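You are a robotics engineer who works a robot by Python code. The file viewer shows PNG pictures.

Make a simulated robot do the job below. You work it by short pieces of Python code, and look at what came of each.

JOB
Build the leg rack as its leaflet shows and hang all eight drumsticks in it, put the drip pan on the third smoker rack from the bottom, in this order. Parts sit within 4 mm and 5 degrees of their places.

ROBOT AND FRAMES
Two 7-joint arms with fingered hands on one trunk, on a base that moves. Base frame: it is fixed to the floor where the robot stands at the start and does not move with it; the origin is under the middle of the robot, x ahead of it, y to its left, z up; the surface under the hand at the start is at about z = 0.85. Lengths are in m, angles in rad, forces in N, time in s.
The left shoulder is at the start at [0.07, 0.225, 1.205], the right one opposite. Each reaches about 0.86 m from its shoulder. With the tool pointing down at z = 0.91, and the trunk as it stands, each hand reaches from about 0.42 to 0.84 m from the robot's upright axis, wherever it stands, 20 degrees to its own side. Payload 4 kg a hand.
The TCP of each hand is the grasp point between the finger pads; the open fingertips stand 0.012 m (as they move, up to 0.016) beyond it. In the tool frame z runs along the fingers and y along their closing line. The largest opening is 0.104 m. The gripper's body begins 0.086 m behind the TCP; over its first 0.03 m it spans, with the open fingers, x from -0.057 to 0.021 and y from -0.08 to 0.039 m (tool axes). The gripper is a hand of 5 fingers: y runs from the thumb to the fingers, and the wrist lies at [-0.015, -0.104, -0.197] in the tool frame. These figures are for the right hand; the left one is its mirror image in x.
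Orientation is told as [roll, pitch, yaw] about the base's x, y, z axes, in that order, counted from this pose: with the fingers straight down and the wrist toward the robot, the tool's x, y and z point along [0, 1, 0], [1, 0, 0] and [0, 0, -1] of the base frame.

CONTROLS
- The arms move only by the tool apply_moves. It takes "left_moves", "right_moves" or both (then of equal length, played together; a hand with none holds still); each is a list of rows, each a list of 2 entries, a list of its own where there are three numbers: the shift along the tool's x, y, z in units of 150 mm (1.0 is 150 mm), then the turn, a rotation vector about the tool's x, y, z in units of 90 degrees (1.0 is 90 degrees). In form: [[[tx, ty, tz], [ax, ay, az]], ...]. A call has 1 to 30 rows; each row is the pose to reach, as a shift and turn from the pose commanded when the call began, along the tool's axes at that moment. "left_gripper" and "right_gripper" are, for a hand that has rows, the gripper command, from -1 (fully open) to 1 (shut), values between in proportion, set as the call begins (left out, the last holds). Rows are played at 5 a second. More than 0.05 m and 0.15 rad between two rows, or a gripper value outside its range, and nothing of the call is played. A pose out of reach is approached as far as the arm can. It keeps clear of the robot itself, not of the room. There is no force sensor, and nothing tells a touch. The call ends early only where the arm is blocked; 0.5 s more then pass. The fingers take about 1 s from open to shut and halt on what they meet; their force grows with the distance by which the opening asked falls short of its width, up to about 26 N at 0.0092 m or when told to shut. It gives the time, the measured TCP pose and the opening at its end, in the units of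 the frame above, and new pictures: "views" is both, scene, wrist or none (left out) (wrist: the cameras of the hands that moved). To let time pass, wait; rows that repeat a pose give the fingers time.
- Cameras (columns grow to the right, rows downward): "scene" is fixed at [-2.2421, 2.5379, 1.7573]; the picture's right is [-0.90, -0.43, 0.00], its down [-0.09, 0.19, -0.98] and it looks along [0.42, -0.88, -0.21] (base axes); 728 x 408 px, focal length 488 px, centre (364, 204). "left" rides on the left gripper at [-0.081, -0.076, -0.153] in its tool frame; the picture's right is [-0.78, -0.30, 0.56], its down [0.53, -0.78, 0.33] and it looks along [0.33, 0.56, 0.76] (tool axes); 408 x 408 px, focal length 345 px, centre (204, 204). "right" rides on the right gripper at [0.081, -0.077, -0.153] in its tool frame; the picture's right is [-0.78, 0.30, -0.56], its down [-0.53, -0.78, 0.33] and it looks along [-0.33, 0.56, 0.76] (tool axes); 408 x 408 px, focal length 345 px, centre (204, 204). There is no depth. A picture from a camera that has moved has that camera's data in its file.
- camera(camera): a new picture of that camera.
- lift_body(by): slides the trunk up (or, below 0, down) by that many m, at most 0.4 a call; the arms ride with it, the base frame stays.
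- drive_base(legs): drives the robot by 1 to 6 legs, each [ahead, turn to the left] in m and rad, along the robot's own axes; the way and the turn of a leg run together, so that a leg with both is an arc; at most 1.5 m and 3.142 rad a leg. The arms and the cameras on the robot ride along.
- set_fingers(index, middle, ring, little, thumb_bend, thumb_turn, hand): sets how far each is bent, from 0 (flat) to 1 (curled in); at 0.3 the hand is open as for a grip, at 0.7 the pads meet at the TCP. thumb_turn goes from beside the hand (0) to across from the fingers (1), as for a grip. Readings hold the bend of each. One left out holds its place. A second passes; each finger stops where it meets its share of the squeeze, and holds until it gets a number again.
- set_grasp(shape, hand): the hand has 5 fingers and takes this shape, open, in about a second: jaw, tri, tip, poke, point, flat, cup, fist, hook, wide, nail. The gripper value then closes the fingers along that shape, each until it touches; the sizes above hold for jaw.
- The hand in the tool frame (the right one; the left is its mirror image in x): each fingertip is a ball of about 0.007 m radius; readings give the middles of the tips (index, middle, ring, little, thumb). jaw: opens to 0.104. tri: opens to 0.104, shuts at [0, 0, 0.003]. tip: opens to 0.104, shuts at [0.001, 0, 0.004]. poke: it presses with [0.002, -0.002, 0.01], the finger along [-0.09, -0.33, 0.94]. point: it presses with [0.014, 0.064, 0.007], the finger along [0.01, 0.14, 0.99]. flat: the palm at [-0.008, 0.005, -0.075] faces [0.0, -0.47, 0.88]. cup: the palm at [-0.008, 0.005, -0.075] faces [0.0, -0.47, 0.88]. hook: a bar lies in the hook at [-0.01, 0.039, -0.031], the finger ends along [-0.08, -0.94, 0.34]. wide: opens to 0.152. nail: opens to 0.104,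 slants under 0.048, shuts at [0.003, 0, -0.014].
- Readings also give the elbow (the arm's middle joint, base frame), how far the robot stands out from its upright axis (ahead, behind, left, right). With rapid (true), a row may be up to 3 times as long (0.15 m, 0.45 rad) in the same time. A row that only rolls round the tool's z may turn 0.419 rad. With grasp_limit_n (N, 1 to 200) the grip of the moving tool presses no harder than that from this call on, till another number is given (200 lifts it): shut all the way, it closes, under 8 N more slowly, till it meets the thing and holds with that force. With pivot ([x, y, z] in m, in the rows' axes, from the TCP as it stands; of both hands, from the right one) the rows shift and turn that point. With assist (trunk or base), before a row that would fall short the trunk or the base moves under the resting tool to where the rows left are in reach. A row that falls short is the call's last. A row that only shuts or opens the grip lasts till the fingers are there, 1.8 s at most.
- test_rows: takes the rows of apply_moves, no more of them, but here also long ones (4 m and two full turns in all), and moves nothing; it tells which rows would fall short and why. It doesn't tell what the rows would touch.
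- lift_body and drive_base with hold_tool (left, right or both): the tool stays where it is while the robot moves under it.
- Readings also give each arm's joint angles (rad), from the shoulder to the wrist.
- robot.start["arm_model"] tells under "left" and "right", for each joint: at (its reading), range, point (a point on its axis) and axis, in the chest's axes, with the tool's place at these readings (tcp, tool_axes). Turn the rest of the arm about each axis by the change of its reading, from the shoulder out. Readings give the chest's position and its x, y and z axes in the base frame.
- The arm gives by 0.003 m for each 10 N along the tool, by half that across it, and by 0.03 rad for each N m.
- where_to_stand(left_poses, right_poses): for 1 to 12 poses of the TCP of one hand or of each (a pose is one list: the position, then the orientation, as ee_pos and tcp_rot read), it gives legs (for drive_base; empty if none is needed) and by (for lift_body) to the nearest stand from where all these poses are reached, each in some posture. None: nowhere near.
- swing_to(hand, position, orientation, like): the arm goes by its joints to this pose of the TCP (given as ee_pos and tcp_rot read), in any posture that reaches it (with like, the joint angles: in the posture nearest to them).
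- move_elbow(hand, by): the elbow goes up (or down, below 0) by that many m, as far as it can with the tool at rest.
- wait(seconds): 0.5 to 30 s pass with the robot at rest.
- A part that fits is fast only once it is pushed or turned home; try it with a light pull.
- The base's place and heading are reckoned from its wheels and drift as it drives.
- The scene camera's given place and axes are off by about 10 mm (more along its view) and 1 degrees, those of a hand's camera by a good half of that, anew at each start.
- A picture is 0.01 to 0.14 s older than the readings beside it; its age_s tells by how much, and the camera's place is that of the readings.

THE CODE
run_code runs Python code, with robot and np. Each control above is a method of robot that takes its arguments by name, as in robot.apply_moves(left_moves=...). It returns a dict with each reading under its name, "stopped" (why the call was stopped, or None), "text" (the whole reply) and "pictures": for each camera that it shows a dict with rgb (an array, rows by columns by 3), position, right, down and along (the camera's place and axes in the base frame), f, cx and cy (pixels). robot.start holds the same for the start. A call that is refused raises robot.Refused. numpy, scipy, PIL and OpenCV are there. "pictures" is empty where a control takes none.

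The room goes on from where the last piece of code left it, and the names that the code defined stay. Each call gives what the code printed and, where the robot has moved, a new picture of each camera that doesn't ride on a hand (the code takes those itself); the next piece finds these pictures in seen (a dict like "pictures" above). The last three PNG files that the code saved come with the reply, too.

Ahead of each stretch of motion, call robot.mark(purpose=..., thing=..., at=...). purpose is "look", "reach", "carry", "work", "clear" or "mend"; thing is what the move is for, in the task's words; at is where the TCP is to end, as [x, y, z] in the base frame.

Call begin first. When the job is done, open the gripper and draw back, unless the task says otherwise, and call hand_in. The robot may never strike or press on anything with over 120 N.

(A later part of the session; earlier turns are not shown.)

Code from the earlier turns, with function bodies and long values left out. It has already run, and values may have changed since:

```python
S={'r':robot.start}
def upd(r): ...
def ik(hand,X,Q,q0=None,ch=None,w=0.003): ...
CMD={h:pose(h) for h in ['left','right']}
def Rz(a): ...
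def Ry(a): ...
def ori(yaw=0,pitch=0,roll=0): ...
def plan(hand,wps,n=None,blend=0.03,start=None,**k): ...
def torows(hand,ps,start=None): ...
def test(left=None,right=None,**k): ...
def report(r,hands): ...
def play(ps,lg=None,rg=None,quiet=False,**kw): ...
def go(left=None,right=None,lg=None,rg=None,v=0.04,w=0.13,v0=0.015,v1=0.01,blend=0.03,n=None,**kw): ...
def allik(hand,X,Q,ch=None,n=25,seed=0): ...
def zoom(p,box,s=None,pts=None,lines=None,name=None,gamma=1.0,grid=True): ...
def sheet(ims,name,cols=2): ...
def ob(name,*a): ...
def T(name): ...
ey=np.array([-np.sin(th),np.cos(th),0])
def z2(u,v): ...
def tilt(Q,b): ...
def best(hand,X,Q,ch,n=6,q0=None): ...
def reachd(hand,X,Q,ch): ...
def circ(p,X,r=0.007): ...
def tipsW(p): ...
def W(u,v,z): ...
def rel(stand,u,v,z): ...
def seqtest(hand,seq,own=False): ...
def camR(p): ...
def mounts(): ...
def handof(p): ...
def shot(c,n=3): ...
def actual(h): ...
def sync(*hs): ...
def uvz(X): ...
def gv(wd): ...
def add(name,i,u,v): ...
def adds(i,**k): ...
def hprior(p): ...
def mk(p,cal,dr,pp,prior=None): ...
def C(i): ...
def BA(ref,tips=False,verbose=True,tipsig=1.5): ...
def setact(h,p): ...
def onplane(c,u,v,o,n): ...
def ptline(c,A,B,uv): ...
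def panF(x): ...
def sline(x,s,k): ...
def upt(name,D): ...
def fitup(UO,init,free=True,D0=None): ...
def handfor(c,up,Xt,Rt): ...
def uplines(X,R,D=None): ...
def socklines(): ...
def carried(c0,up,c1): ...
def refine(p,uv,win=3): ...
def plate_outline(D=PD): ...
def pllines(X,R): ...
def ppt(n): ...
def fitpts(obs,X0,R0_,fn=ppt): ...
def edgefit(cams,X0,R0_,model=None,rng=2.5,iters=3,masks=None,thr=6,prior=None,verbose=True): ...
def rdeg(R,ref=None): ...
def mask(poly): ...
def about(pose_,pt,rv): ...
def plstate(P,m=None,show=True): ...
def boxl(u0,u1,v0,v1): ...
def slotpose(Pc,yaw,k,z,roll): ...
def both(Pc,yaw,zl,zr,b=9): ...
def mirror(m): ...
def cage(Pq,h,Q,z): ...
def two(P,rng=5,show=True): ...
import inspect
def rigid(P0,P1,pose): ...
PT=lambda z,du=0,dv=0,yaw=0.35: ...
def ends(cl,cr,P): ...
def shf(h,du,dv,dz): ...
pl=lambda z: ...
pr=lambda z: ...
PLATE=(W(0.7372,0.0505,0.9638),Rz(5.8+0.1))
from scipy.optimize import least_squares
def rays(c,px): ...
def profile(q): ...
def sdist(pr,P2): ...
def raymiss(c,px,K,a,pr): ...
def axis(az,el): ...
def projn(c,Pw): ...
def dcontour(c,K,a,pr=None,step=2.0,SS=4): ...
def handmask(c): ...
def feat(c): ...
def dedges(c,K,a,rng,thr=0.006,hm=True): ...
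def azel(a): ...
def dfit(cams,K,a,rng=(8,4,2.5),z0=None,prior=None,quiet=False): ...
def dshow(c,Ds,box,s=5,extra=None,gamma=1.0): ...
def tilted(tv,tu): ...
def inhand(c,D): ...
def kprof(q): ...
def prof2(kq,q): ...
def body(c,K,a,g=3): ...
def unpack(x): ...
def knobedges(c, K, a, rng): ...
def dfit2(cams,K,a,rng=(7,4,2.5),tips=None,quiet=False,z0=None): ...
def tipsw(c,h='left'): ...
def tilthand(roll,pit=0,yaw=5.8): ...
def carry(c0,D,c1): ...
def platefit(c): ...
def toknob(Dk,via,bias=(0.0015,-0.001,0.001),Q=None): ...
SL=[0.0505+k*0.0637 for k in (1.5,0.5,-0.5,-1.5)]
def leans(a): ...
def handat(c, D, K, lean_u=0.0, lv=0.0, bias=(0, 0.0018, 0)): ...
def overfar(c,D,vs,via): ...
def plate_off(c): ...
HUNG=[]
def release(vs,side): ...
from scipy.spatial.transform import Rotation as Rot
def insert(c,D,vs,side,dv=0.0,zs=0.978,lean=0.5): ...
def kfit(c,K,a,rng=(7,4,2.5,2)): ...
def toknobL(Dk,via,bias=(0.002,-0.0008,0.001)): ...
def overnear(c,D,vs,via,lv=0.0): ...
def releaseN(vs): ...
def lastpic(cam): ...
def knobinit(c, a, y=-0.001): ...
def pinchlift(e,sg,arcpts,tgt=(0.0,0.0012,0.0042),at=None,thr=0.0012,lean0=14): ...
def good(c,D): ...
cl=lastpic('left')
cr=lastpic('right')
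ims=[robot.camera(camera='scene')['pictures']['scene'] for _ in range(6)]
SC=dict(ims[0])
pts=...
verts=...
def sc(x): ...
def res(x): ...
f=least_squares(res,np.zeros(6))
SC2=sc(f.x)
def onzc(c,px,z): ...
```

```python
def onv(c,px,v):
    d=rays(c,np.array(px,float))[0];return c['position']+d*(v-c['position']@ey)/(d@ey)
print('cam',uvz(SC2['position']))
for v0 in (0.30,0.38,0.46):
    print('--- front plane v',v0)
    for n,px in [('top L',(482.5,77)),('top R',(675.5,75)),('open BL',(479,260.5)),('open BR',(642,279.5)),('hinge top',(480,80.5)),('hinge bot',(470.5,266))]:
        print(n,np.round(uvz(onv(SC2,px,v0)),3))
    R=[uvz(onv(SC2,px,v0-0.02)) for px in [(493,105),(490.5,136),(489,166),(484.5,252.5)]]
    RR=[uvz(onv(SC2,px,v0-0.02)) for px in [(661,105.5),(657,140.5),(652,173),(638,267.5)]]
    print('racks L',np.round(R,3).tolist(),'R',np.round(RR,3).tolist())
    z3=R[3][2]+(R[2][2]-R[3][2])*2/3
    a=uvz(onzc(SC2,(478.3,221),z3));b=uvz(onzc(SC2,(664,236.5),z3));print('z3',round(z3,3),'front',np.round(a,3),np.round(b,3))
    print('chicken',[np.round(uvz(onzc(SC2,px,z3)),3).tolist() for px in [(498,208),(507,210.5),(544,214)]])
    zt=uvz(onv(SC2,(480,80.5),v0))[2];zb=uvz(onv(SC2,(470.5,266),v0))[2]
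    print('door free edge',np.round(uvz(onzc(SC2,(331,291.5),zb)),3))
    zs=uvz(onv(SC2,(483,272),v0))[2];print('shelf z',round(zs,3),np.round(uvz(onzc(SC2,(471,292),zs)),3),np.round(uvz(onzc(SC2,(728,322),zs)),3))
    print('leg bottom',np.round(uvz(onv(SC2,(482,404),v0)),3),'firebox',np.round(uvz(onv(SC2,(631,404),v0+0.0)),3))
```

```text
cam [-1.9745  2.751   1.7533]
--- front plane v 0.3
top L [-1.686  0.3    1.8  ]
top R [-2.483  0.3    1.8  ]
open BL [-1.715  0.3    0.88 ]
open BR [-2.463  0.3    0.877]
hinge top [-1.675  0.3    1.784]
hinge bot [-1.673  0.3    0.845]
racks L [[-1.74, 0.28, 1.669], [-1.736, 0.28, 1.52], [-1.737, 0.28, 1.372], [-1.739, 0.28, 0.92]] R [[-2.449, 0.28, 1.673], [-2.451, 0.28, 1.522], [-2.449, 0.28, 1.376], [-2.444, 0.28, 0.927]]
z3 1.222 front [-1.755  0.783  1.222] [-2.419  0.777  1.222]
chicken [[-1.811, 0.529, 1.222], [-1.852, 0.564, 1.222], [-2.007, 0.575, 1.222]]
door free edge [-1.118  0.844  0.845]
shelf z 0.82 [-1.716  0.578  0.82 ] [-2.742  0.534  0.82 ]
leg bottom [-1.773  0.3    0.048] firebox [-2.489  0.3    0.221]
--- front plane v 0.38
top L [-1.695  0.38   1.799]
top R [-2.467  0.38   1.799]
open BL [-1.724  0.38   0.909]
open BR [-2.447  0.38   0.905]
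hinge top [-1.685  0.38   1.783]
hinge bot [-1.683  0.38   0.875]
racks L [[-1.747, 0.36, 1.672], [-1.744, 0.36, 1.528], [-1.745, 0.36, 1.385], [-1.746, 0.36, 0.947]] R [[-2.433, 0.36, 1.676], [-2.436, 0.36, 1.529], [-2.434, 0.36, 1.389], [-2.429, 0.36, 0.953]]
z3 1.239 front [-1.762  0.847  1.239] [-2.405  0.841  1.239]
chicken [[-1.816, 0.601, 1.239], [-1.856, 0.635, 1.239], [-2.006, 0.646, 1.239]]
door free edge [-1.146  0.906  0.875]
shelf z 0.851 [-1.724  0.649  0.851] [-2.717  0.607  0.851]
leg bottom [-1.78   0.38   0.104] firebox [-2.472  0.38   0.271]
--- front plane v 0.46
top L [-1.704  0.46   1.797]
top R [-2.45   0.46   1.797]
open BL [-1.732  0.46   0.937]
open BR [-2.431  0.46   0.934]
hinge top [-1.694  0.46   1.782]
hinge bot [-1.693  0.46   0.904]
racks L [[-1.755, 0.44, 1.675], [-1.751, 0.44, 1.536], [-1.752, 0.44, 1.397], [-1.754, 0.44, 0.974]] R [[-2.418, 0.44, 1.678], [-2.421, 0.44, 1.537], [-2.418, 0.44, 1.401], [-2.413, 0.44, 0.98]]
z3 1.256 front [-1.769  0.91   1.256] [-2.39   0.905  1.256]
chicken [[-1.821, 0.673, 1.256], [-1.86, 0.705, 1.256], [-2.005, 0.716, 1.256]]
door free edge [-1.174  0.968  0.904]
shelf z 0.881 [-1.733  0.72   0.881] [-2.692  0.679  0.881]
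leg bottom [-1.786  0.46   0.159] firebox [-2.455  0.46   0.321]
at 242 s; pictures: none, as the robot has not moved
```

```python
print({h:[np.round(j['range'],2).tolist() for j in robot.start['arm_model'][h]['joints']] if 'joints' in robot.start['arm_model'][h] else list(robot.start['arm_model'][h].keys()) for h in('left','right')})
def handle(s,vb=0.181,zb=0.912,hu=0.0375,vr=0.165,zr=0.866):
    return np.array([W(0.7375+a,0.0505+s*b,c_) for a,b,c_ in((-hu,vr,zr),(-hu,vb,zb),(hu,vb,zb),(hu,vr,zr))])
sheet([zoom(cl,(270,170,380,330),7,lines=[handle(-1)],gamma=0.8),zoom(cr,(80,230,210,310),8,lines=[handle(-1)],gamma=0.8)],'a.png',2)
zoom(cr,(0,0,90,130),10,lines=[handle(1)],gamma=0.8,name='b.png')
```

```text
{'left': ['at', 'range', 'point', 'axis', 'slides', 'tcp', 'tool_axes'], 'right': ['at', 'range', 'point', 'axis', 'slides', 'tcp', 'tool_axes']}
at 242 s; pictures: b.png
```

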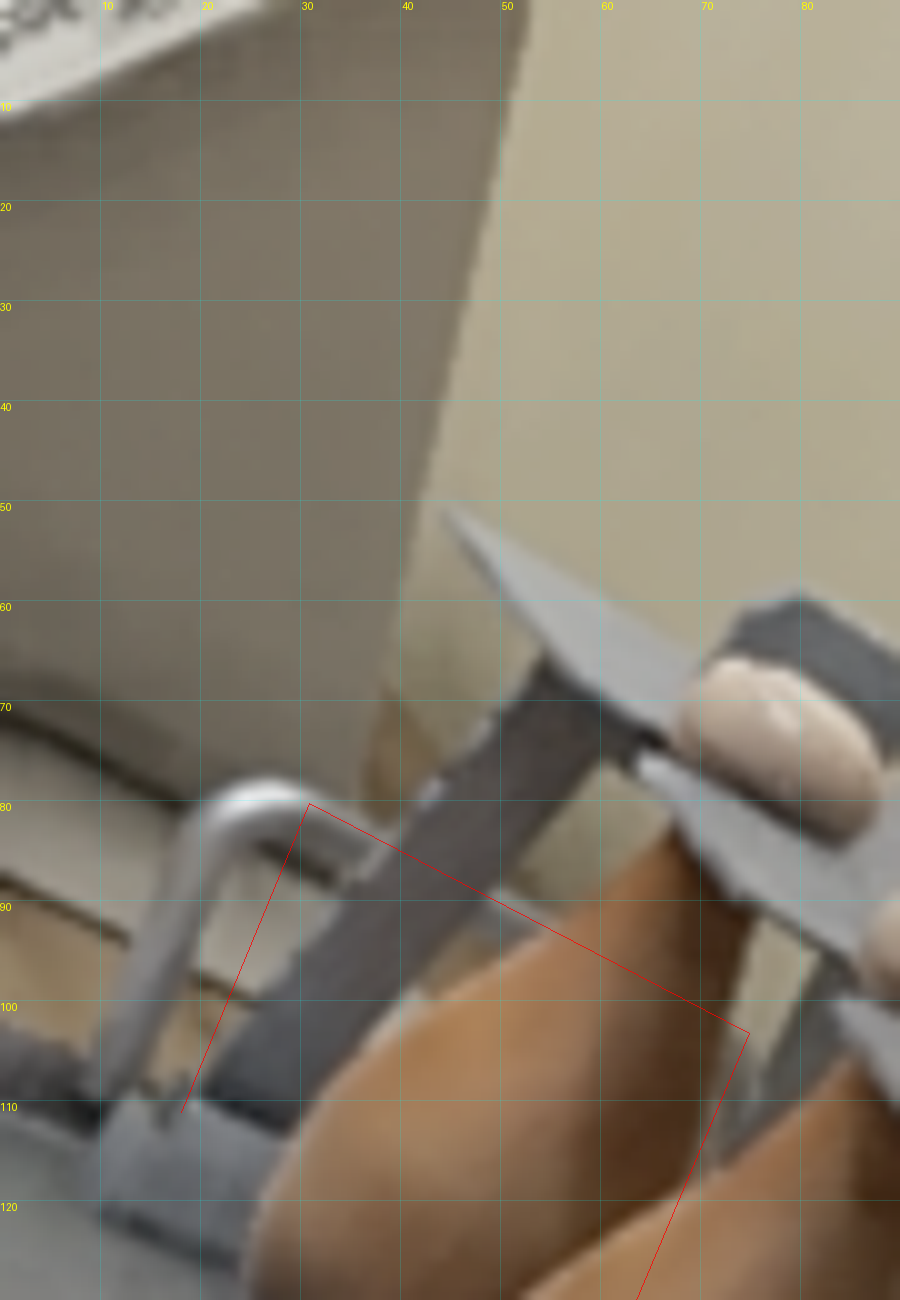

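```python
sheet([zoom(cl,(270,170,380,330),7,lines=[handle(-1)],gamma=0.8),zoom(cr,(80,230,210,310),7,lines=[handle(-1)],gamma=0.8)],'a.png',2)
print({h:np.round(robot.start['arm_model'][h]['range'],2).tolist() for h in('left','right')})
```

```text
{'left': [[-1.15, 2.97], [-0.4, 2.57], [-2.57, 2.57], [0.03, 2.51], [-2.86, 2.86], [-2.01, 2.01], [-3.0, 3.0]], 'right': [[-1.15, 2.97], [-0.4, 2.57], [-2.57, 2.57], [0.03, 2.51], [-2.86, 2.86], [-2.01, 2.01], [-3.0, 3.0]]}
at 242 s; pictures: a.png
```

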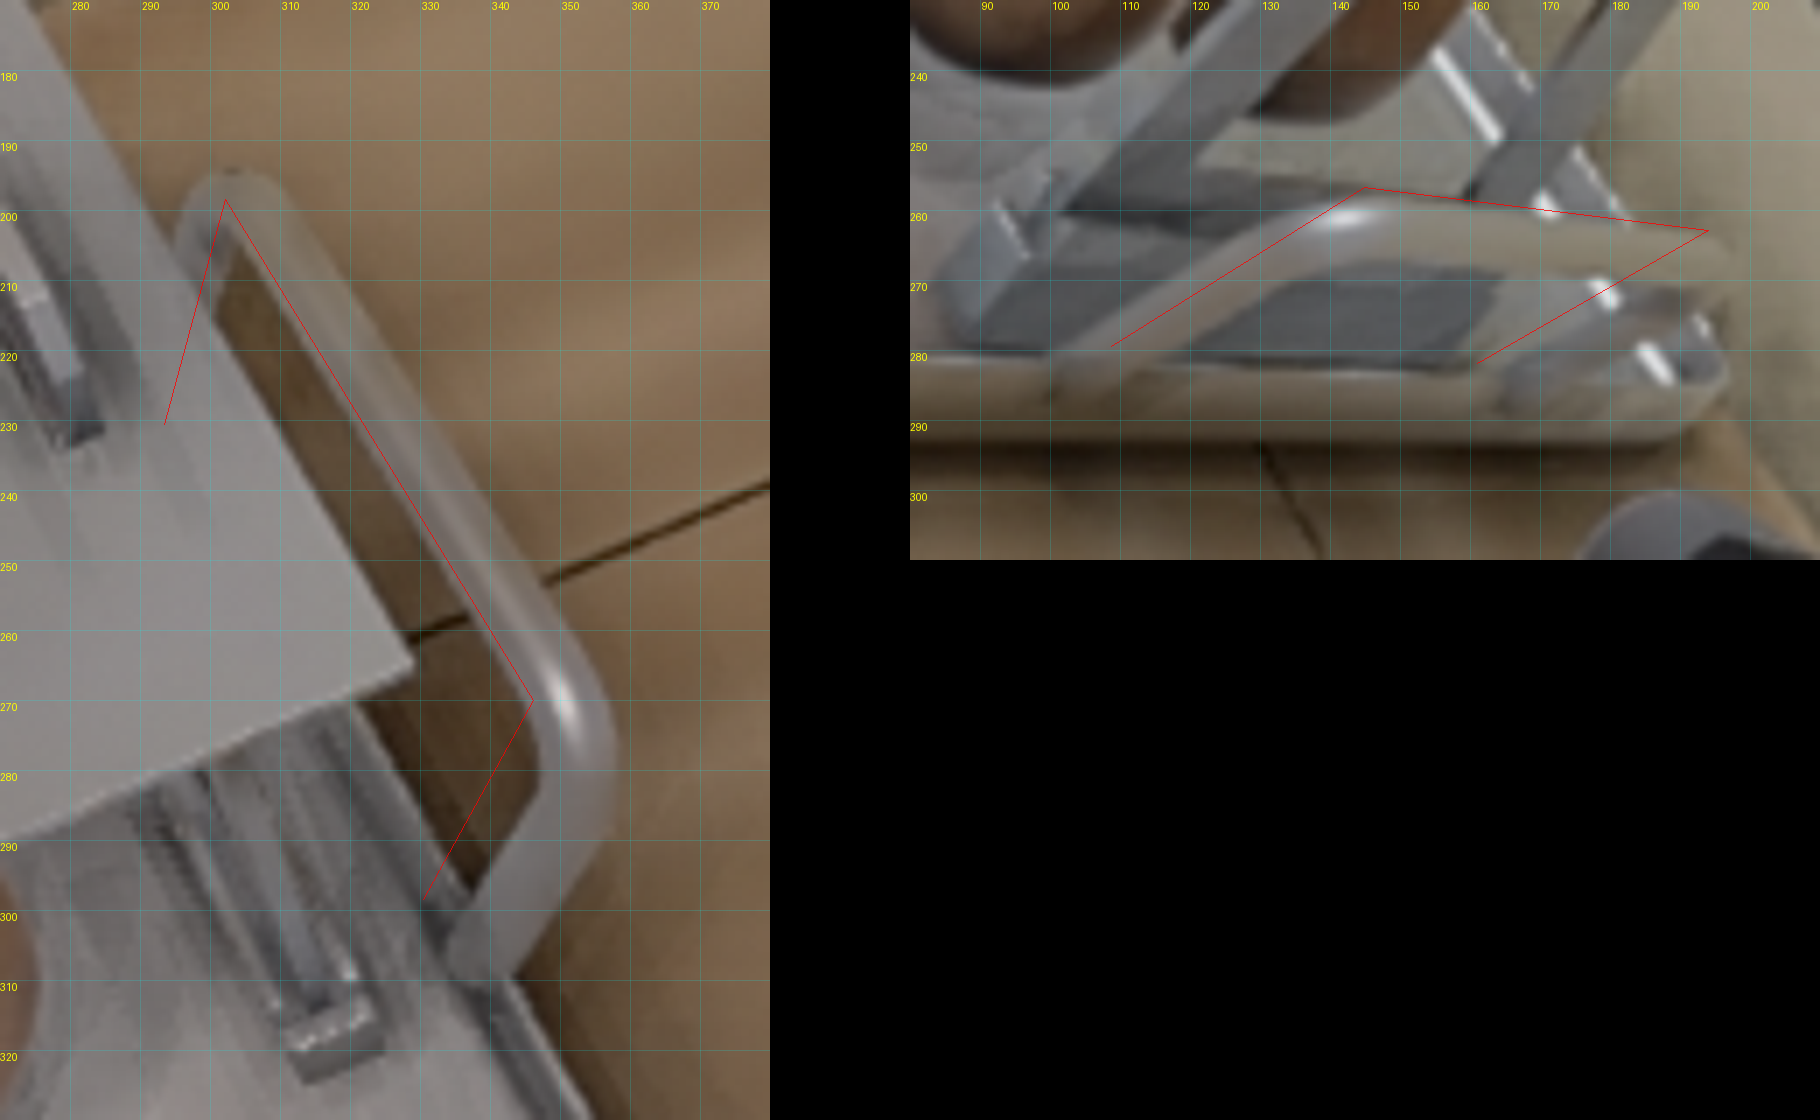

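```python
L_=lambda p:np.array(p,float)/7+[270,170];R_=lambda p:(np.array(p,float)-[910,0])/7+[80,230];B_=lambda p:np.array(p,float)/10
ob=[(cl,-1,1,L_((311,300))),(cl,-1,1,L_((517,600))),(cl,-1,0,L_((548,850))),(cl,-1,0,L_((494,930))),(cl,-1,2,L_((207,245))),
(cr,-1,1,R_((1420,230))),(cr,-1,1,R_((1650,259))),(cr,-1,0,R_((1200,295))),(cr,-1,0,R_((1120,345))),(cr,-1,2,R_((1600,347))),(cr,-1,2,R_((1530,388))),
(cr,1,1,B_((330,835))),(cr,1,1,B_((520,925))),(cr,1,0,B_((187,900))),(cr,1,0,B_((137,1030)))]
def res(x):
    o=[]
    for c,s,k,p in ob:
        h=projn(c,handle(s,x[0],x[1],x[2],x[3],0.866)+W(x[4],0,0));a,b=h[k],h[k+1];t=(b-a)/np.linalg.norm(b-a)
        o.append((p-a)[0]*t[1]-(p-a)[1]*t[0])
    return np.array(o)
f=least_squares(res,[0.183,0.91,0.043,0.166,0],x_scale=0.001);print(np.round(f.x,4),np.round(f.fun,1))
HD=f.x
print('dia',np.hypot(1,0)*(85/7*0.83)*np.linalg.norm(cl['position']-W(0.71,-0.134,0.91))/345*0.87)
# leaflet's right edge
for i in (21,31,52,15):
    c=C(i);print(i,uvz(c['position']))
sheet([zoom(C(i),(0,0,408,408),2,grid=False,lines=[np.array([W(0.601,0.337,0.853),W(0.74,0.325,1.12)]),handle(1,*HD[:4])]) for i in (0,15)],'a.png',2)
```

```text
[0.1849 0.9089 0.0454 0.1697 0.0002] [ 1.1 -1.1  0.2  0.6  0.4  0.4 -0.2  0.3  0.3  0.3  0.5 -0.5  0.3  0.5  0.2]
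dia 0.007397245447508166
21 [0.6629 0.2953 1.2057]
31 [0.6146 0.2908 1.198 ]
52 [0.6145 0.2918 1.198 ]
15 [0.4233 0.2908 1.2056]
at 242 s; pictures: a.png
```

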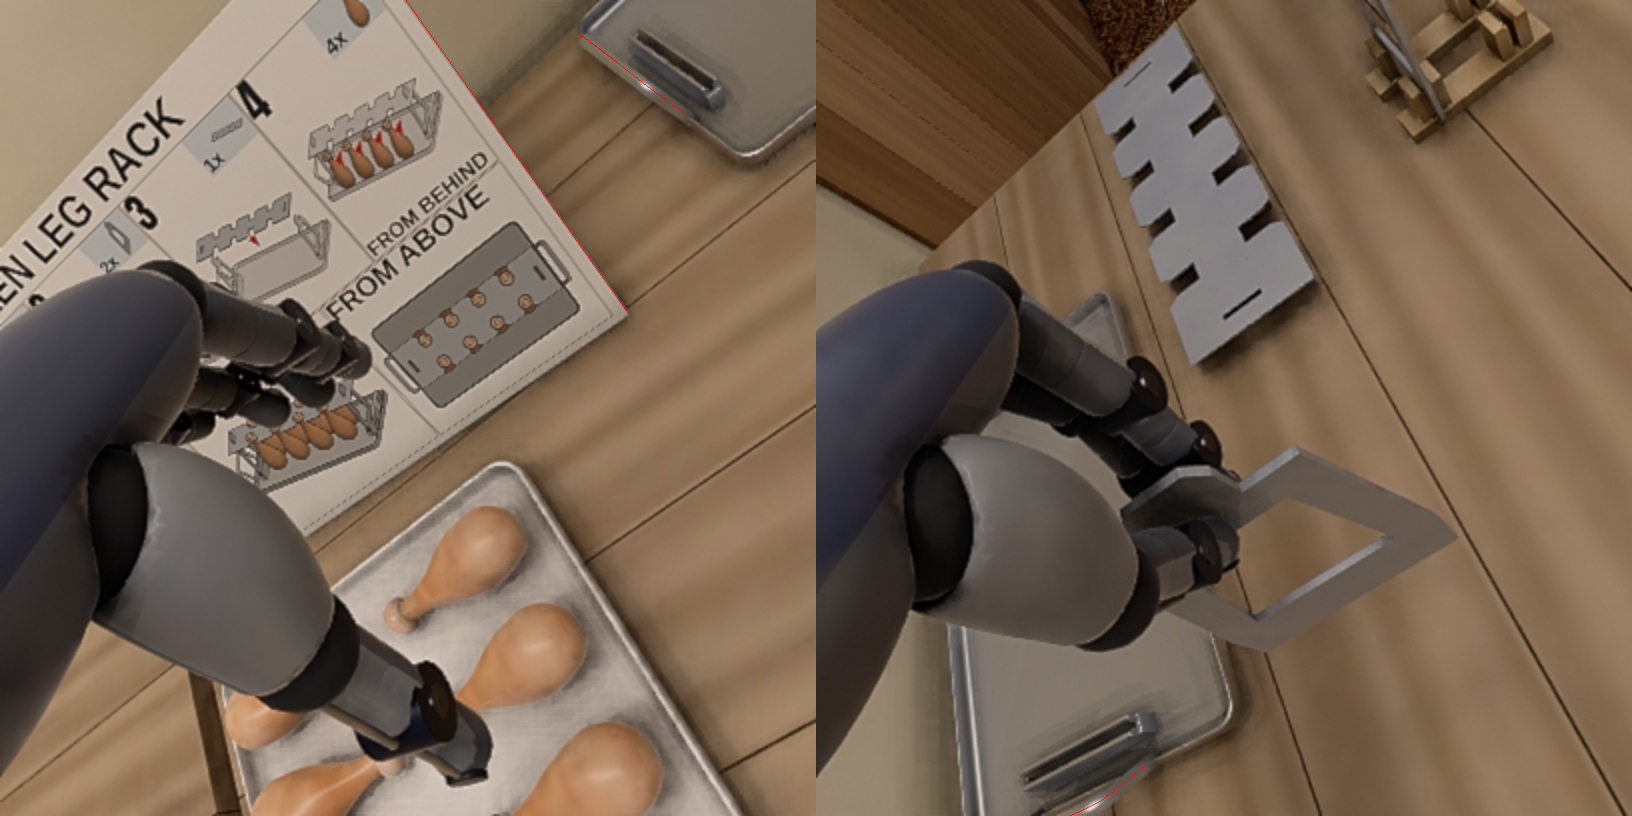

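```python
c0=C(0);d=rays(c0,np.array([(202.5,0),(314,157.5)]));n=np.cross(d[0],d[1])
ds=rays(SC2,np.array([105.7,187.3]))[0];P_=SC2['position']+ds*((c0['position']-SC2['position'])@n)/(ds@n);print('leaflet top right',uvz(P_))
for px in [(0,11.5),(27,0)]:
    dd=rays(cr,np.array(px,float))[0];print('edge',uvz(cr['position']+dd*((c0['position']-cr['position'])@n)/(dd@n)))
print('prop foot',uvz(onzc(cr,(35,88),0.852)),uvz(onzc(cr,(0,70),0.852)))
c80=C(80);zoom(c80,(0,0,110,130),9,gamma=0.8,name='a.png',lines=[np.array([W(0.601,0.337,0.853),P_])])
BAR=np.array([0,0.039,-0.031])
def hookpose(h,Pc,t,yaw=0,out=0,up=0,xb=0.016,bar=BAR):
    s=1 if h=='left' else -1
    Q=ori(5.8+yaw+s*90,t,0);B=Pc+Rz(5.8+yaw)@np.array([0,s*(0.185+out),0.059+up])
    return (B-Q@(bar+[s*xb,0,0]),Q)
PAN0=W(0.7375,0.0505,0.850)
for t in (35,45,55,65):
    for h in('left','right'):
        p=hookpose(h,PAN0,t);sol=allik(h,*p)
        wr=p[0]+p[1]@[0.015 if h=='left' else -0.015,-0.104,-0.197]
        print(t,h,'tcp',uvz(p[0]),'wrist',uvz(wr),len(sol))
        if t==45:
            for s_ in sol[:8]: print('   ',np.round(s_,2) if not isinstance(s_,tuple) else [np.round(k,2) for k in s_])
```

```text
leaflet top right [0.7495 0.3245 1.1101]
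edge [0.6574 0.3326 0.9575]
edge [0.6793 0.3307 0.9944]
prop foot [0.7955 0.4222 0.852 ] [0.7271 0.4237 0.852 ]
35 left tcp [0.7535 0.1858 0.906 ] wrist [0.7385 0.2136 1.127 ] 23
35 right tcp [ 0.7535 -0.0848  0.906 ] wrist [ 0.7385 -0.1126  1.127 ] 17
45 left tcp [0.7535 0.186  0.9147] wrist [0.7385 0.2518 1.1275] 24
    [np.float64(0.74), array([ 1.53,  0.51, -1.82,  1.04, -1.33,  1.25, -1.1 ]), array([0.47, 0.39, 1.2 ])]
    [np.float64(0.74), array([ 1.5 ,  0.52, -1.78,  1.04, -1.37,  1.27, -1.09]), array([0.47, 0.39, 1.2 ])]
    [np.float64(0.7), array([ 1.47,  0.52, -1.7 ,  1.04, -1.43,  1.3 , -1.09]), array([0.47, 0.39, 1.19])]
    [np.float64(0.69), array([ 1.45,  0.52, -1.66,  1.04, -1.46,  1.32, -1.08]), array([0.46, 0.39, 1.18])]
    [np.float64(0.67), array([ 1.44,  0.53, -1.63,  1.04, -1.48,  1.33, -1.08]), array([0.46, 0.39, 1.18])]
    [np.float64(0.66), array([ 1.42,  0.53, -1.6 ,  1.04, -1.5 ,  1.35, -1.08]), array([0.46, 0.39, 1.18])]
    [np.float64(0.6), array([ 1.36,  0.52, -1.46,  1.04,  1.54, -1.41,  2.06]), array([0.46, 0.39, 1.16])]
    [np.float64(0.55), array([ 1.61,  0.49, -2.02,  1.04, -1.18,  1.17, -1.13]), array([0.47, 0.38, 1.23])]
45 right tcp [ 0.7535 -0.085   0.9147] wrist [ 0.7385 -0.1508  1.1275] 19
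    [np.float64(0.76), array([ 1.52,  0.38, -1.81,  1.04, -1.36,  1.24, -0.95]), array([ 0.48, -0.31,  1.2 ])]
    [np.float64(0.74), array([ 1.49,  0.39, -1.75,  1.04, -1.41,  1.27, -0.94]), array([ 0.48, -0.31,  1.19])]
    [np.float64(0.71), array([ 1.47,  0.39, -1.7 ,  1.04, -1.45,  1.3 , -0.94]), array([ 0.48, -0.31,  1.19])]
    [np.float64(0.71), array([ 1.47,  0.39, -1.7 ,  1.04, -1.46,  1.3 , -0.94]), array([ 0.48, -0.31,  1.19])]
    [np.float64(0.71), array([ 1.54,  0.38, -1.85,  1.04, -1.32,  1.22, -0.95]), array([ 0.49, -0.31,  1.21])]
    [np.float64(0.7), array([ 1.46,  0.39, -1.68,  1.04, -1.47,  1.3 , -0.94]), array([ 0.48, -0.31,  1.19])]
    [np.float64(0.6), array([ 1.35,  0.39, -1.46,  1.03,  1.5 , -1.41,  2.21]), array([ 0.48, -0.31,  1.16])]
    [np.float64(0.55), array([ 1.3 ,  0.38, -1.35,  1.04, -1.74,  1.46, -0.94]), array([ 0.47, -0.31,  1.14])]
55 left tcp [0.7535 0.1877 0.9232] wrist [0.7385 0.2895 1.1214] 24
55 right tcp [ 0.7535 -0.0867  0.9232] wrist [ 0.7385 -0.1885  1.1214] 23
65 left tcp [0.7535 0.1909 0.9312] wrist [0.7385 0.3255 1.1088] 22
65 right tcp [ 0.7535 -0.0899  0.9312] wrist [ 0.7385 -0.2245  1.1088] 22
at 242 s; pictures: a.png
```

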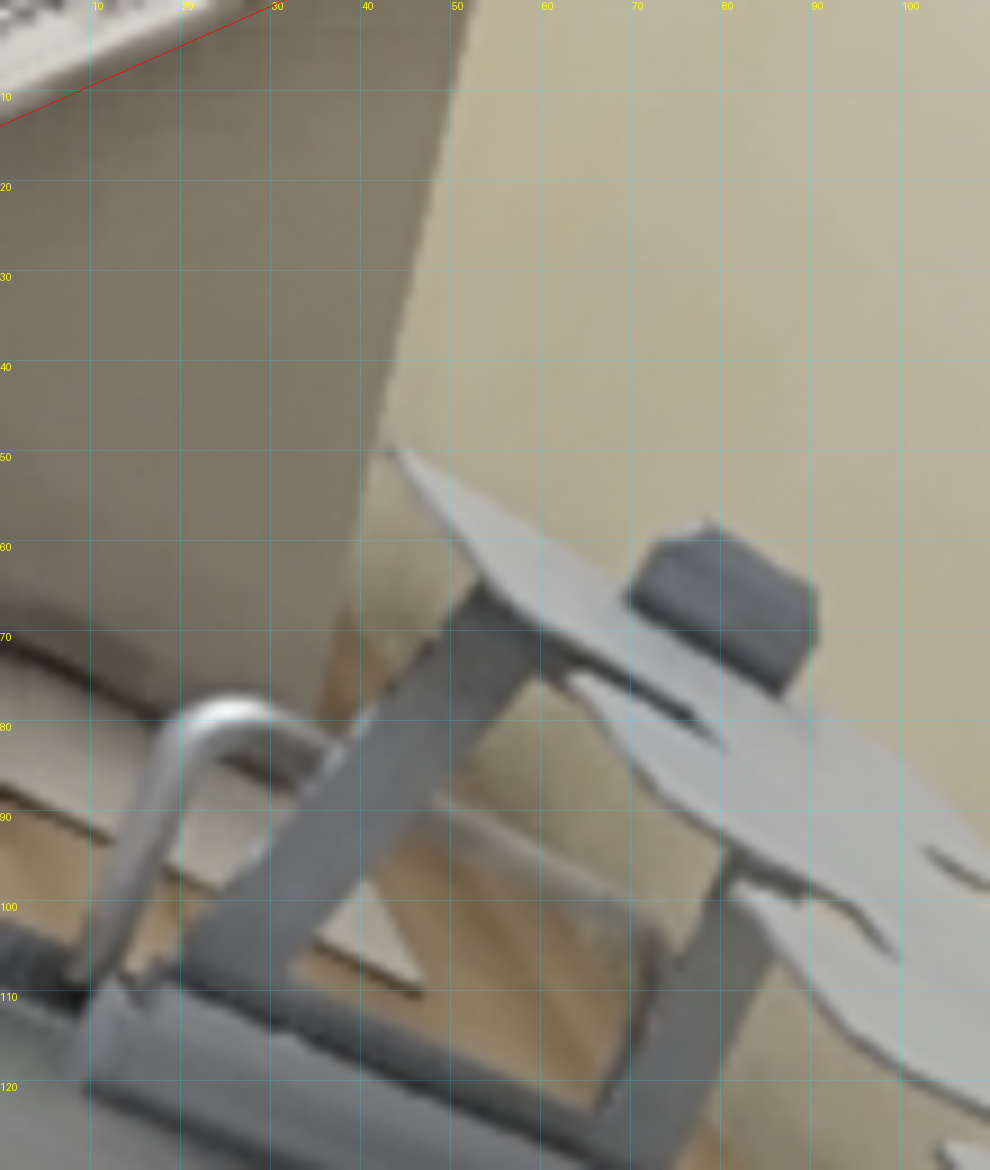

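```python
robot.mark(purpose='reach',thing='drip pan',at=[float(x) for x in hookpose('left',PAN0,42)[0]])
r=upd(robot.set_grasp(shape='hook',hand='left'))
r=S['r'];print(r['left_fingertips'],r['left_bend'],r['left_gripper_width'],r['time_s'])
cl=C(shot('left'));cr=C(shot('right'))
def toolgrid(c,x=0.0):
    return [np.array([c['X']+c['Q']@[x,y,z] for y in (-0.06,0.08)]) for z in np.arange(0,-0.121,-0.02)]+[np.array([c['X']+c['Q']@[x,y,z] for z in (0,-0.12)]) for y in np.arange(-0.06,0.081,0.02)]
sheet([zoom(cl,(0,100,300,408),3,grid=False,gamma=0.7),zoom(cr,(100,0,280,160),6,grid=False,lines=toolgrid(cl,-0.005),gamma=0.6)],'a.png',2)
```

```text
[[-0.0081, 0.0337, -0.0157], [0.0109, 0.0366, -0.0087], [0.0291, 0.0344, -0.0136], [0.0471, 0.025, -0.028], [-0.0494, 0.049, -0.0438]] [0.58, 0.52, 0.55, 0.63, 0.78, 0.17] 0.0398 243.8
at 244 s; pictures: scene
```

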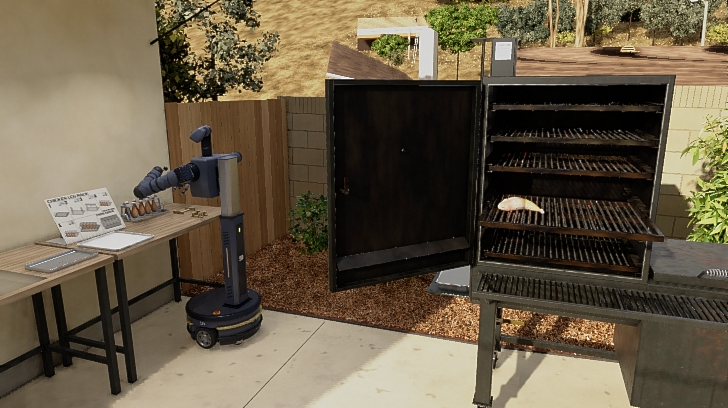

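```python
a=zoom(cl,(0,100,300,408),3,grid=False,gamma=0.7);a.save('a.png')
zoom(cr,(100,0,280,160),8,grid=False,lines=toolgrid(cl,-0.005),gamma=0.6,name='b.png')
```

```text
at 244 s; pictures: a.png, b.png
```

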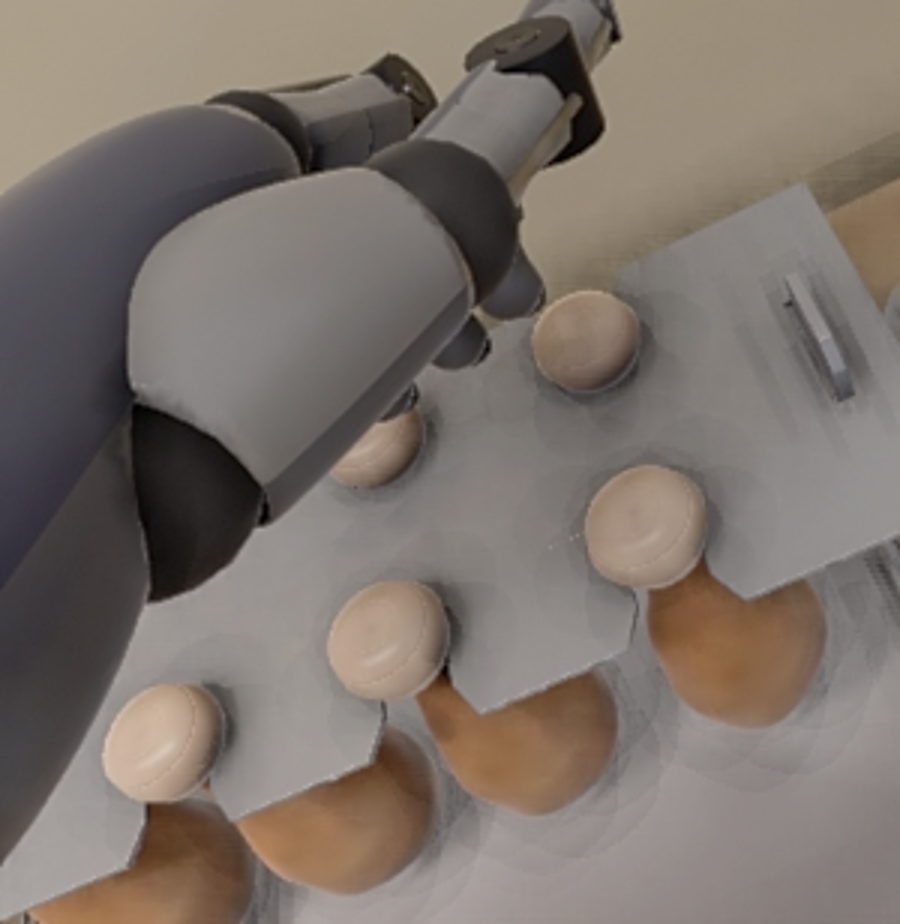

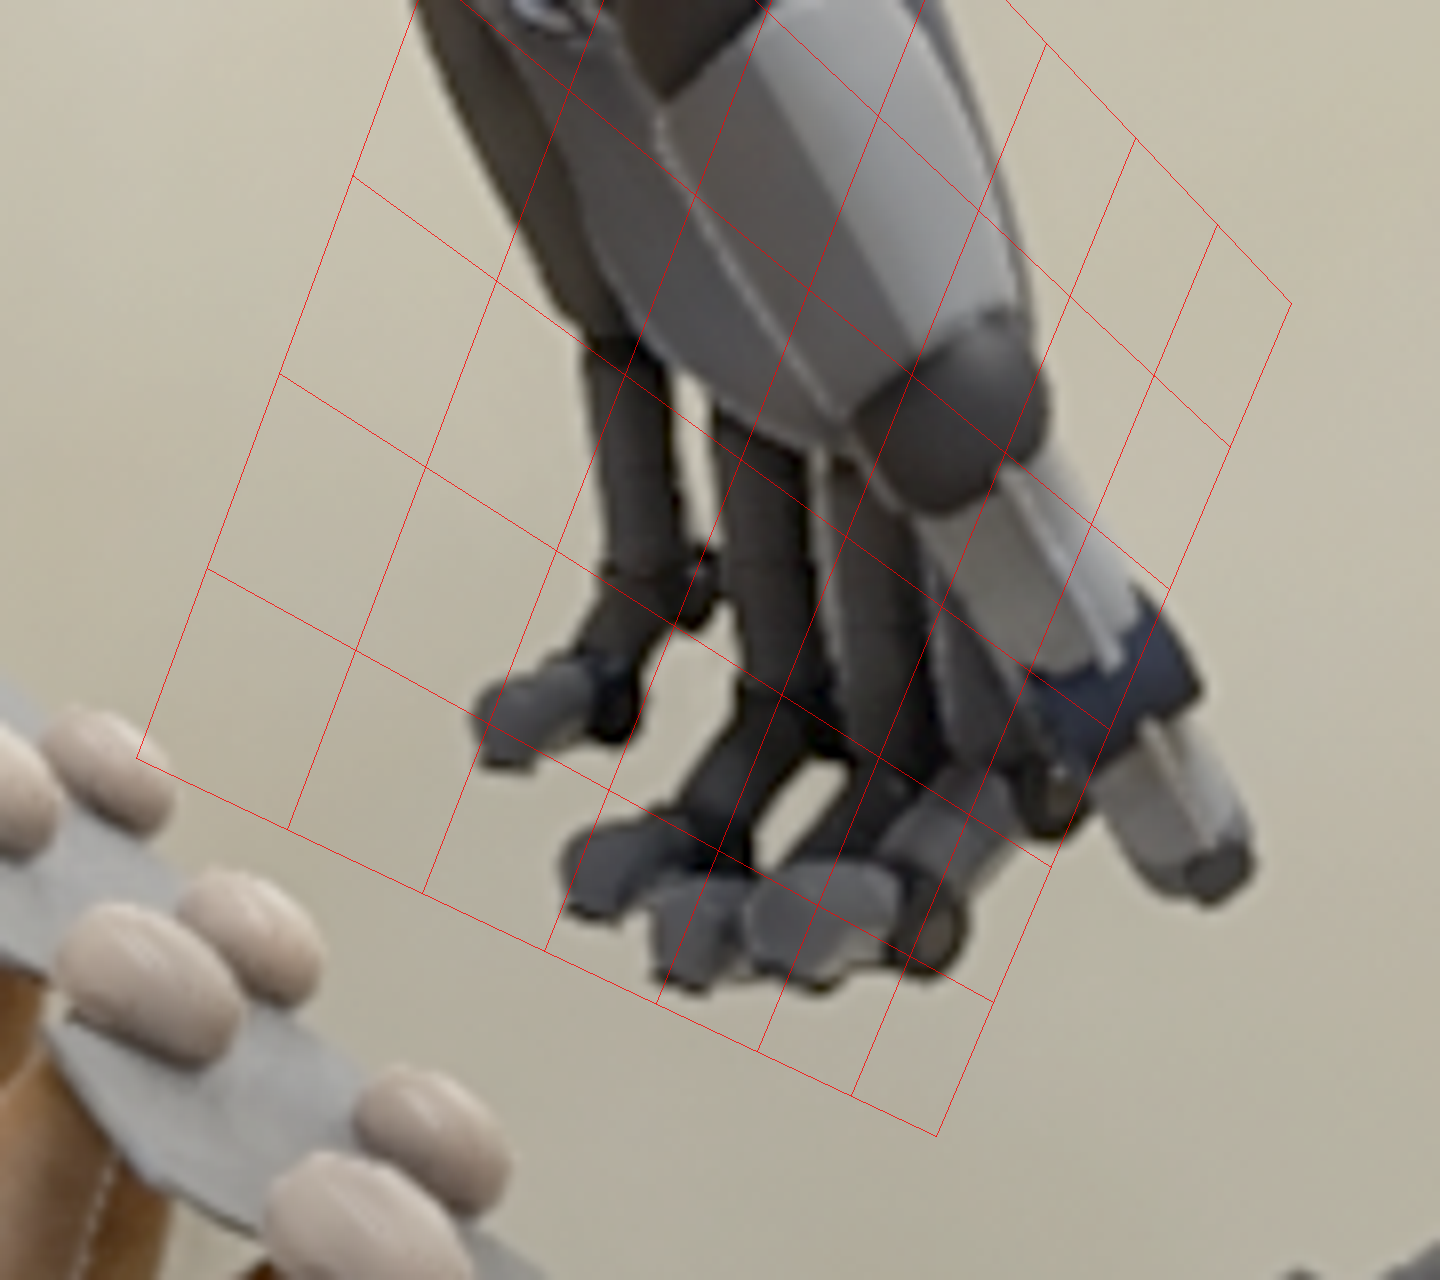

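```python
def toolpt(px,x):
    p=np.array(px,float)/8+[100,0];d=cl['Q'].T@rays(cr,p)[0];o=cl['Q'].T@(cr['position']-cl['X'])
    return np.round(o+d*(x-o[0])/d[0],4)
print('cam in tool',np.round(cl['Q'].T@(cr['position']-cl['X']),3))
for n,px,x in [('idx tip',(803,918),-0.008),('idx DIP disc',(928,925),-0.017),('idx PIP disc',(1055,797),-0.018),('mid tip',(703,930),0.011),('ring tip',(608,868),0.029),('ring DIP',(705,838),0.029),('ring PIP',(790,718),0.028),('ring MCP',(755,410),0.025),
 ('lit tip',(515,720),0.047),('lit DIP',(600,690),0.047),('lit DIP disc',(615,705),0.040),('lit PIP',(650,595),0.046),('lit PIP disc',(692,590),0.039),('lit MCP',(622,335),0.042),('thumb tip',(1190,845),-0.049)]:
    print(n,toolpt(px,x))
```

```text
cam in tool [-0.259 -0.224  0.01 ]
idx tip [-0.008   0.0351 -0.0174]
idx DIP disc [-0.017   0.0475 -0.0231]
idx PIP disc [-0.018   0.0595 -0.0453]
mid tip [ 0.011   0.0382 -0.012 ]
ring tip [ 0.029   0.0349 -0.015 ]
ring DIP [ 0.029   0.0493 -0.0247]
ring PIP [ 0.028   0.0548 -0.0445]
ring MCP [ 0.025   0.0255 -0.0744]
lit tip [ 0.047   0.0257 -0.0284]
lit DIP [ 0.047   0.0375 -0.0376]
lit DIP disc [ 0.04    0.035  -0.0358]
lit PIP [ 0.046   0.0387 -0.052 ]
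lit PIP disc [ 0.039   0.0393 -0.0541]
lit MCP [ 0.042   0.0149 -0.0769]
thumb tip [-0.049   0.0497 -0.0424]
at 244 s; pictures: none, as the robot has not moved
```

```python
BARC=np.array([0.0195,0.033,-0.0365])
def hookpose(h,Pc,t=45,rho=16,yaw=0,out=0,up=0,bar=None,base=5.8):
    s=1 if h=='left' else -1;bar=BARC if bar is None else bar
    R=Rz(base+yaw);Q=R@Ry(-rho)@ori(s*90,t,0);B=Pc+R@np.array([0,s*(0.185+out),0.059+up])
    return (B-Q@(bar*[s,1,1]),Q)
for h in('left','right'):
    s=1 if h=='left' else -1;p=hookpose(h,PAN0)
    print(h,'idx crook',uvz(p[0]+p[1]@[-s*0.008,0.0384,-0.0303]),'lit crook',uvz(p[0]+p[1]@[s*0.047,0.0278,-0.0426]),'wrist',uvz(p[0]+p[1]@[s*0.015,-0.104,-0.197]),'cam',uvz(p[0]+p[1]@[-s*0.081,-0.076,-0.153]))
from scipy.spatial.transform import Slerp
def mid(Qa,Qb,f): return Slerp([0,1],Rot.from_matrix([Qa,Qb]))(f).as_matrix()
pl1=hookpose('left',PAN0,38,out=0.004,up=0.125);pl2=hookpose('left',PAN0,38,out=0.016,up=0.075);pl3=hookpose('left',PAN0,38,out=0.030,up=0.028)
WL=[(W(0.70,0.03,1.045),mid(CMD['left'][1],pl1[1],0.4)),(W(0.72,0.13,1.05),mid(CMD['left'][1],pl1[1],0.9)),pl1,pl2,pl3]
pr2=hookpose('right',PAN0,38,out=0.045,up=0.085);pr3=hookpose('right',PAN0,38,out=0.030,up=0.028)
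WR=[(W(0.66,-0.22,1.01),ori(15,-12,0)),(W(0.70,-0.20,1.02),ori(-35,15,-8)),pr2,pr3]
ins=lambda h:[hookpose(h,PAN0,38,out=0.028,up=-0.007),hookpose(h,PAN0,45,out=0.001,up=-0.007),hookpose(h,PAN0,45,up=0.03),hookpose(h,W(0.66,0.03,0.93),48)]
print(test(left=WL+ins('left')));print(test(right=WR+ins('right')))
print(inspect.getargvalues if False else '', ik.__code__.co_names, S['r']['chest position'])
```

```text
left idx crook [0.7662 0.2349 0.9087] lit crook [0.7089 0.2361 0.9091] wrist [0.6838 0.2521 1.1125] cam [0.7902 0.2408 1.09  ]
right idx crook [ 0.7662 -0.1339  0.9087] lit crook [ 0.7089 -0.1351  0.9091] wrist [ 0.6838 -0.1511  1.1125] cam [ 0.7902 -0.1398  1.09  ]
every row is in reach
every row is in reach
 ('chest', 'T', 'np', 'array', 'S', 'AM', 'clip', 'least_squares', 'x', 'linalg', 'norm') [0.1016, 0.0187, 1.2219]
at 244 s; pictures: scene
```

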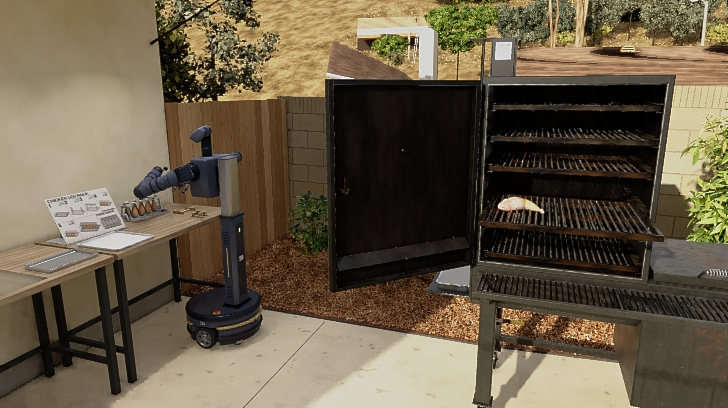

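```python
for u,z,t in [(0.68,1.0,45),(0.68,1.1,45),(0.68,1.1,55),(0.60,1.1,50),(0.74,1.1,50),(0.74,0.98,50)]:
    o=[]
    for h,Wp in(('left',WL),('right',WR)):
        p=hookpose(h,W(u,0.01,z),t);sol=allik(h,*p,n=12)
        tt=test(**{h:Wp+ins(h)+[p]})
        o.append((round(float(sol[0][0]),2),np.round(sol[0][1],2).tolist(),tt[:60]) if sol else None)
    print(u,z,t,o)
```

```text
0.68 1.0 45 [(0.77, [1.8, 0.74, -1.77, 1.68, -1.54, 1.23, -0.65], 'every row is in reach'), (0.77, [1.8, 0.76, -1.76, 1.69, -1.55, 1.24, -0.64], 'every row is in reach')]
0.68 1.1 45 [(0.68, [2.05, 0.69, -1.84, 1.59, -1.32, 1.33, -0.73], 'every row is in reach'), (0.67, [2.05, 0.71, -1.83, 1.6, -1.33, 1.34, -0.71], 'every row is in reach')]
0.68 1.1 55 [(0.74, [1.97, 0.78, -1.74, 1.59, -1.25, 1.27, -0.82], 'every row is in reach'), (0.73, [1.97, 0.8, -1.73, 1.61, -1.27, 1.28, -0.81], 'every row is in reach')]
0.6 1.1 50 [(0.59, [1.96, 0.9, -1.62, 1.92, -1.37, 1.39, -0.57], 'every row is in reach'), (0.58, [1.95, 0.91, -1.61, 1.93, -1.38, 1.4, -0.56], 'every row is in reach')]
0.74 1.1 50 [(0.69, [2.01, 0.59, -1.87, 1.3, -1.2, 1.27, -0.95], 'every row is in reach'), (0.7, [2.01, 0.61, -1.87, 1.32, -1.21, 1.27, -0.93], 'every row is in reach')]
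0.74 0.98 50 [(0.83, [1.69, 0.66, -1.7, 1.4, -1.48, 1.17, -0.87], 'every row is in reach'), (0.83, [1.69, 0.67, -1.7, 1.41, -1.49, 1.17, -0.86], 'every row is in reach')]
at 244 s; pictures: scene
```

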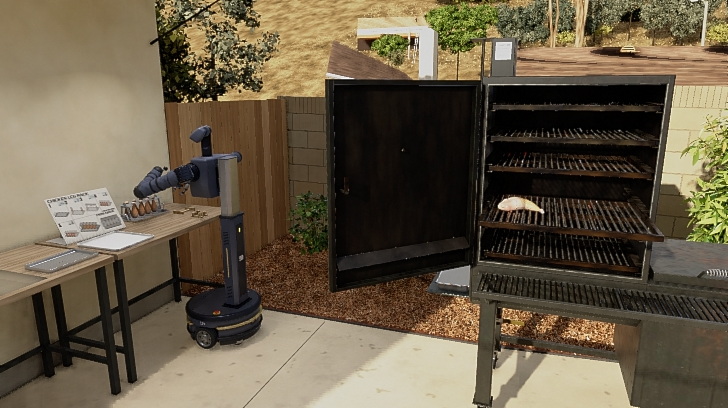

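```python
robot.mark(purpose='reach',thing='drip pan',at=[float(x) for x in hookpose('right',PAN0)[0]])
upd(robot.set_grasp(shape='hook',hand='right'));print(S['r']['right_fingertips'],S['r']['right_bend'])
r=go(left=WL,right=WR,lg=-1,rg=-1,v=0.025,w=0.135,v0=0.008,v1=0.005,blend=0.015,grasp_limit_n=200)
cl=C(shot('left'));cr=C(shot('right'))
HDL=lambda:[handle(s,*HD[:4]) for s in(1,-1)]
sheet([zoom(c,(0,0,408,408),2,grid=False,lines=HDL()+list(pllines(*PLATE))) for c in(cl,cr)],'a.png',2)
for c in(cl,cr):
    h=c['cam'];print(h,[np.round(uvz(c['X']+c['Q']@t),4).tolist() for t in np.array(r[h+'_fingertips'])])
```

```text
[[0.0081, 0.0336, -0.0163], [-0.0098, 0.0365, -0.0095], [-0.0294, 0.0351, -0.0132], [-0.0474, 0.0262, -0.0268], [0.0491, 0.0491, -0.0427]] [0.58, 0.52, 0.54, 0.62, 0.34, 0.17]
left t=251.1 [0.7294 0.295  0.9333] err mm [-3.4  2.4 -1. ] deg [0.  0.  0.4] w 0.04 q [ 1.    0.59 -0.87  1.39  0.9  -1.55  2.13] elb [0.37 0.45 1.08]
right t=251.1 [ 0.7654 -0.0373  0.9338] err mm [-1.   1.5 -0.5] deg [0.  0.2 0.3] w 0.0399 q [ 1.4   0.55 -1.55  1.38 -1.9   1.27 -0.7 ] elb [ 0.5  -0.32  1.17]
left [[0.7675, 0.2552, 0.9277], [0.7502, 0.2546, 0.9175], [0.7322, 0.2528, 0.9194], [0.709, 0.2544, 0.93], [0.8041, 0.2825, 0.95]]
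right [[0.7696, -0.1512, 0.9281], [0.7539, -0.1496, 0.9166], [0.7338, -0.1497, 0.9189], [0.7118, -0.1505, 0.9306], [0.8064, -0.1776, 0.9493]]
at 251 s; pictures: scene, a.png
```

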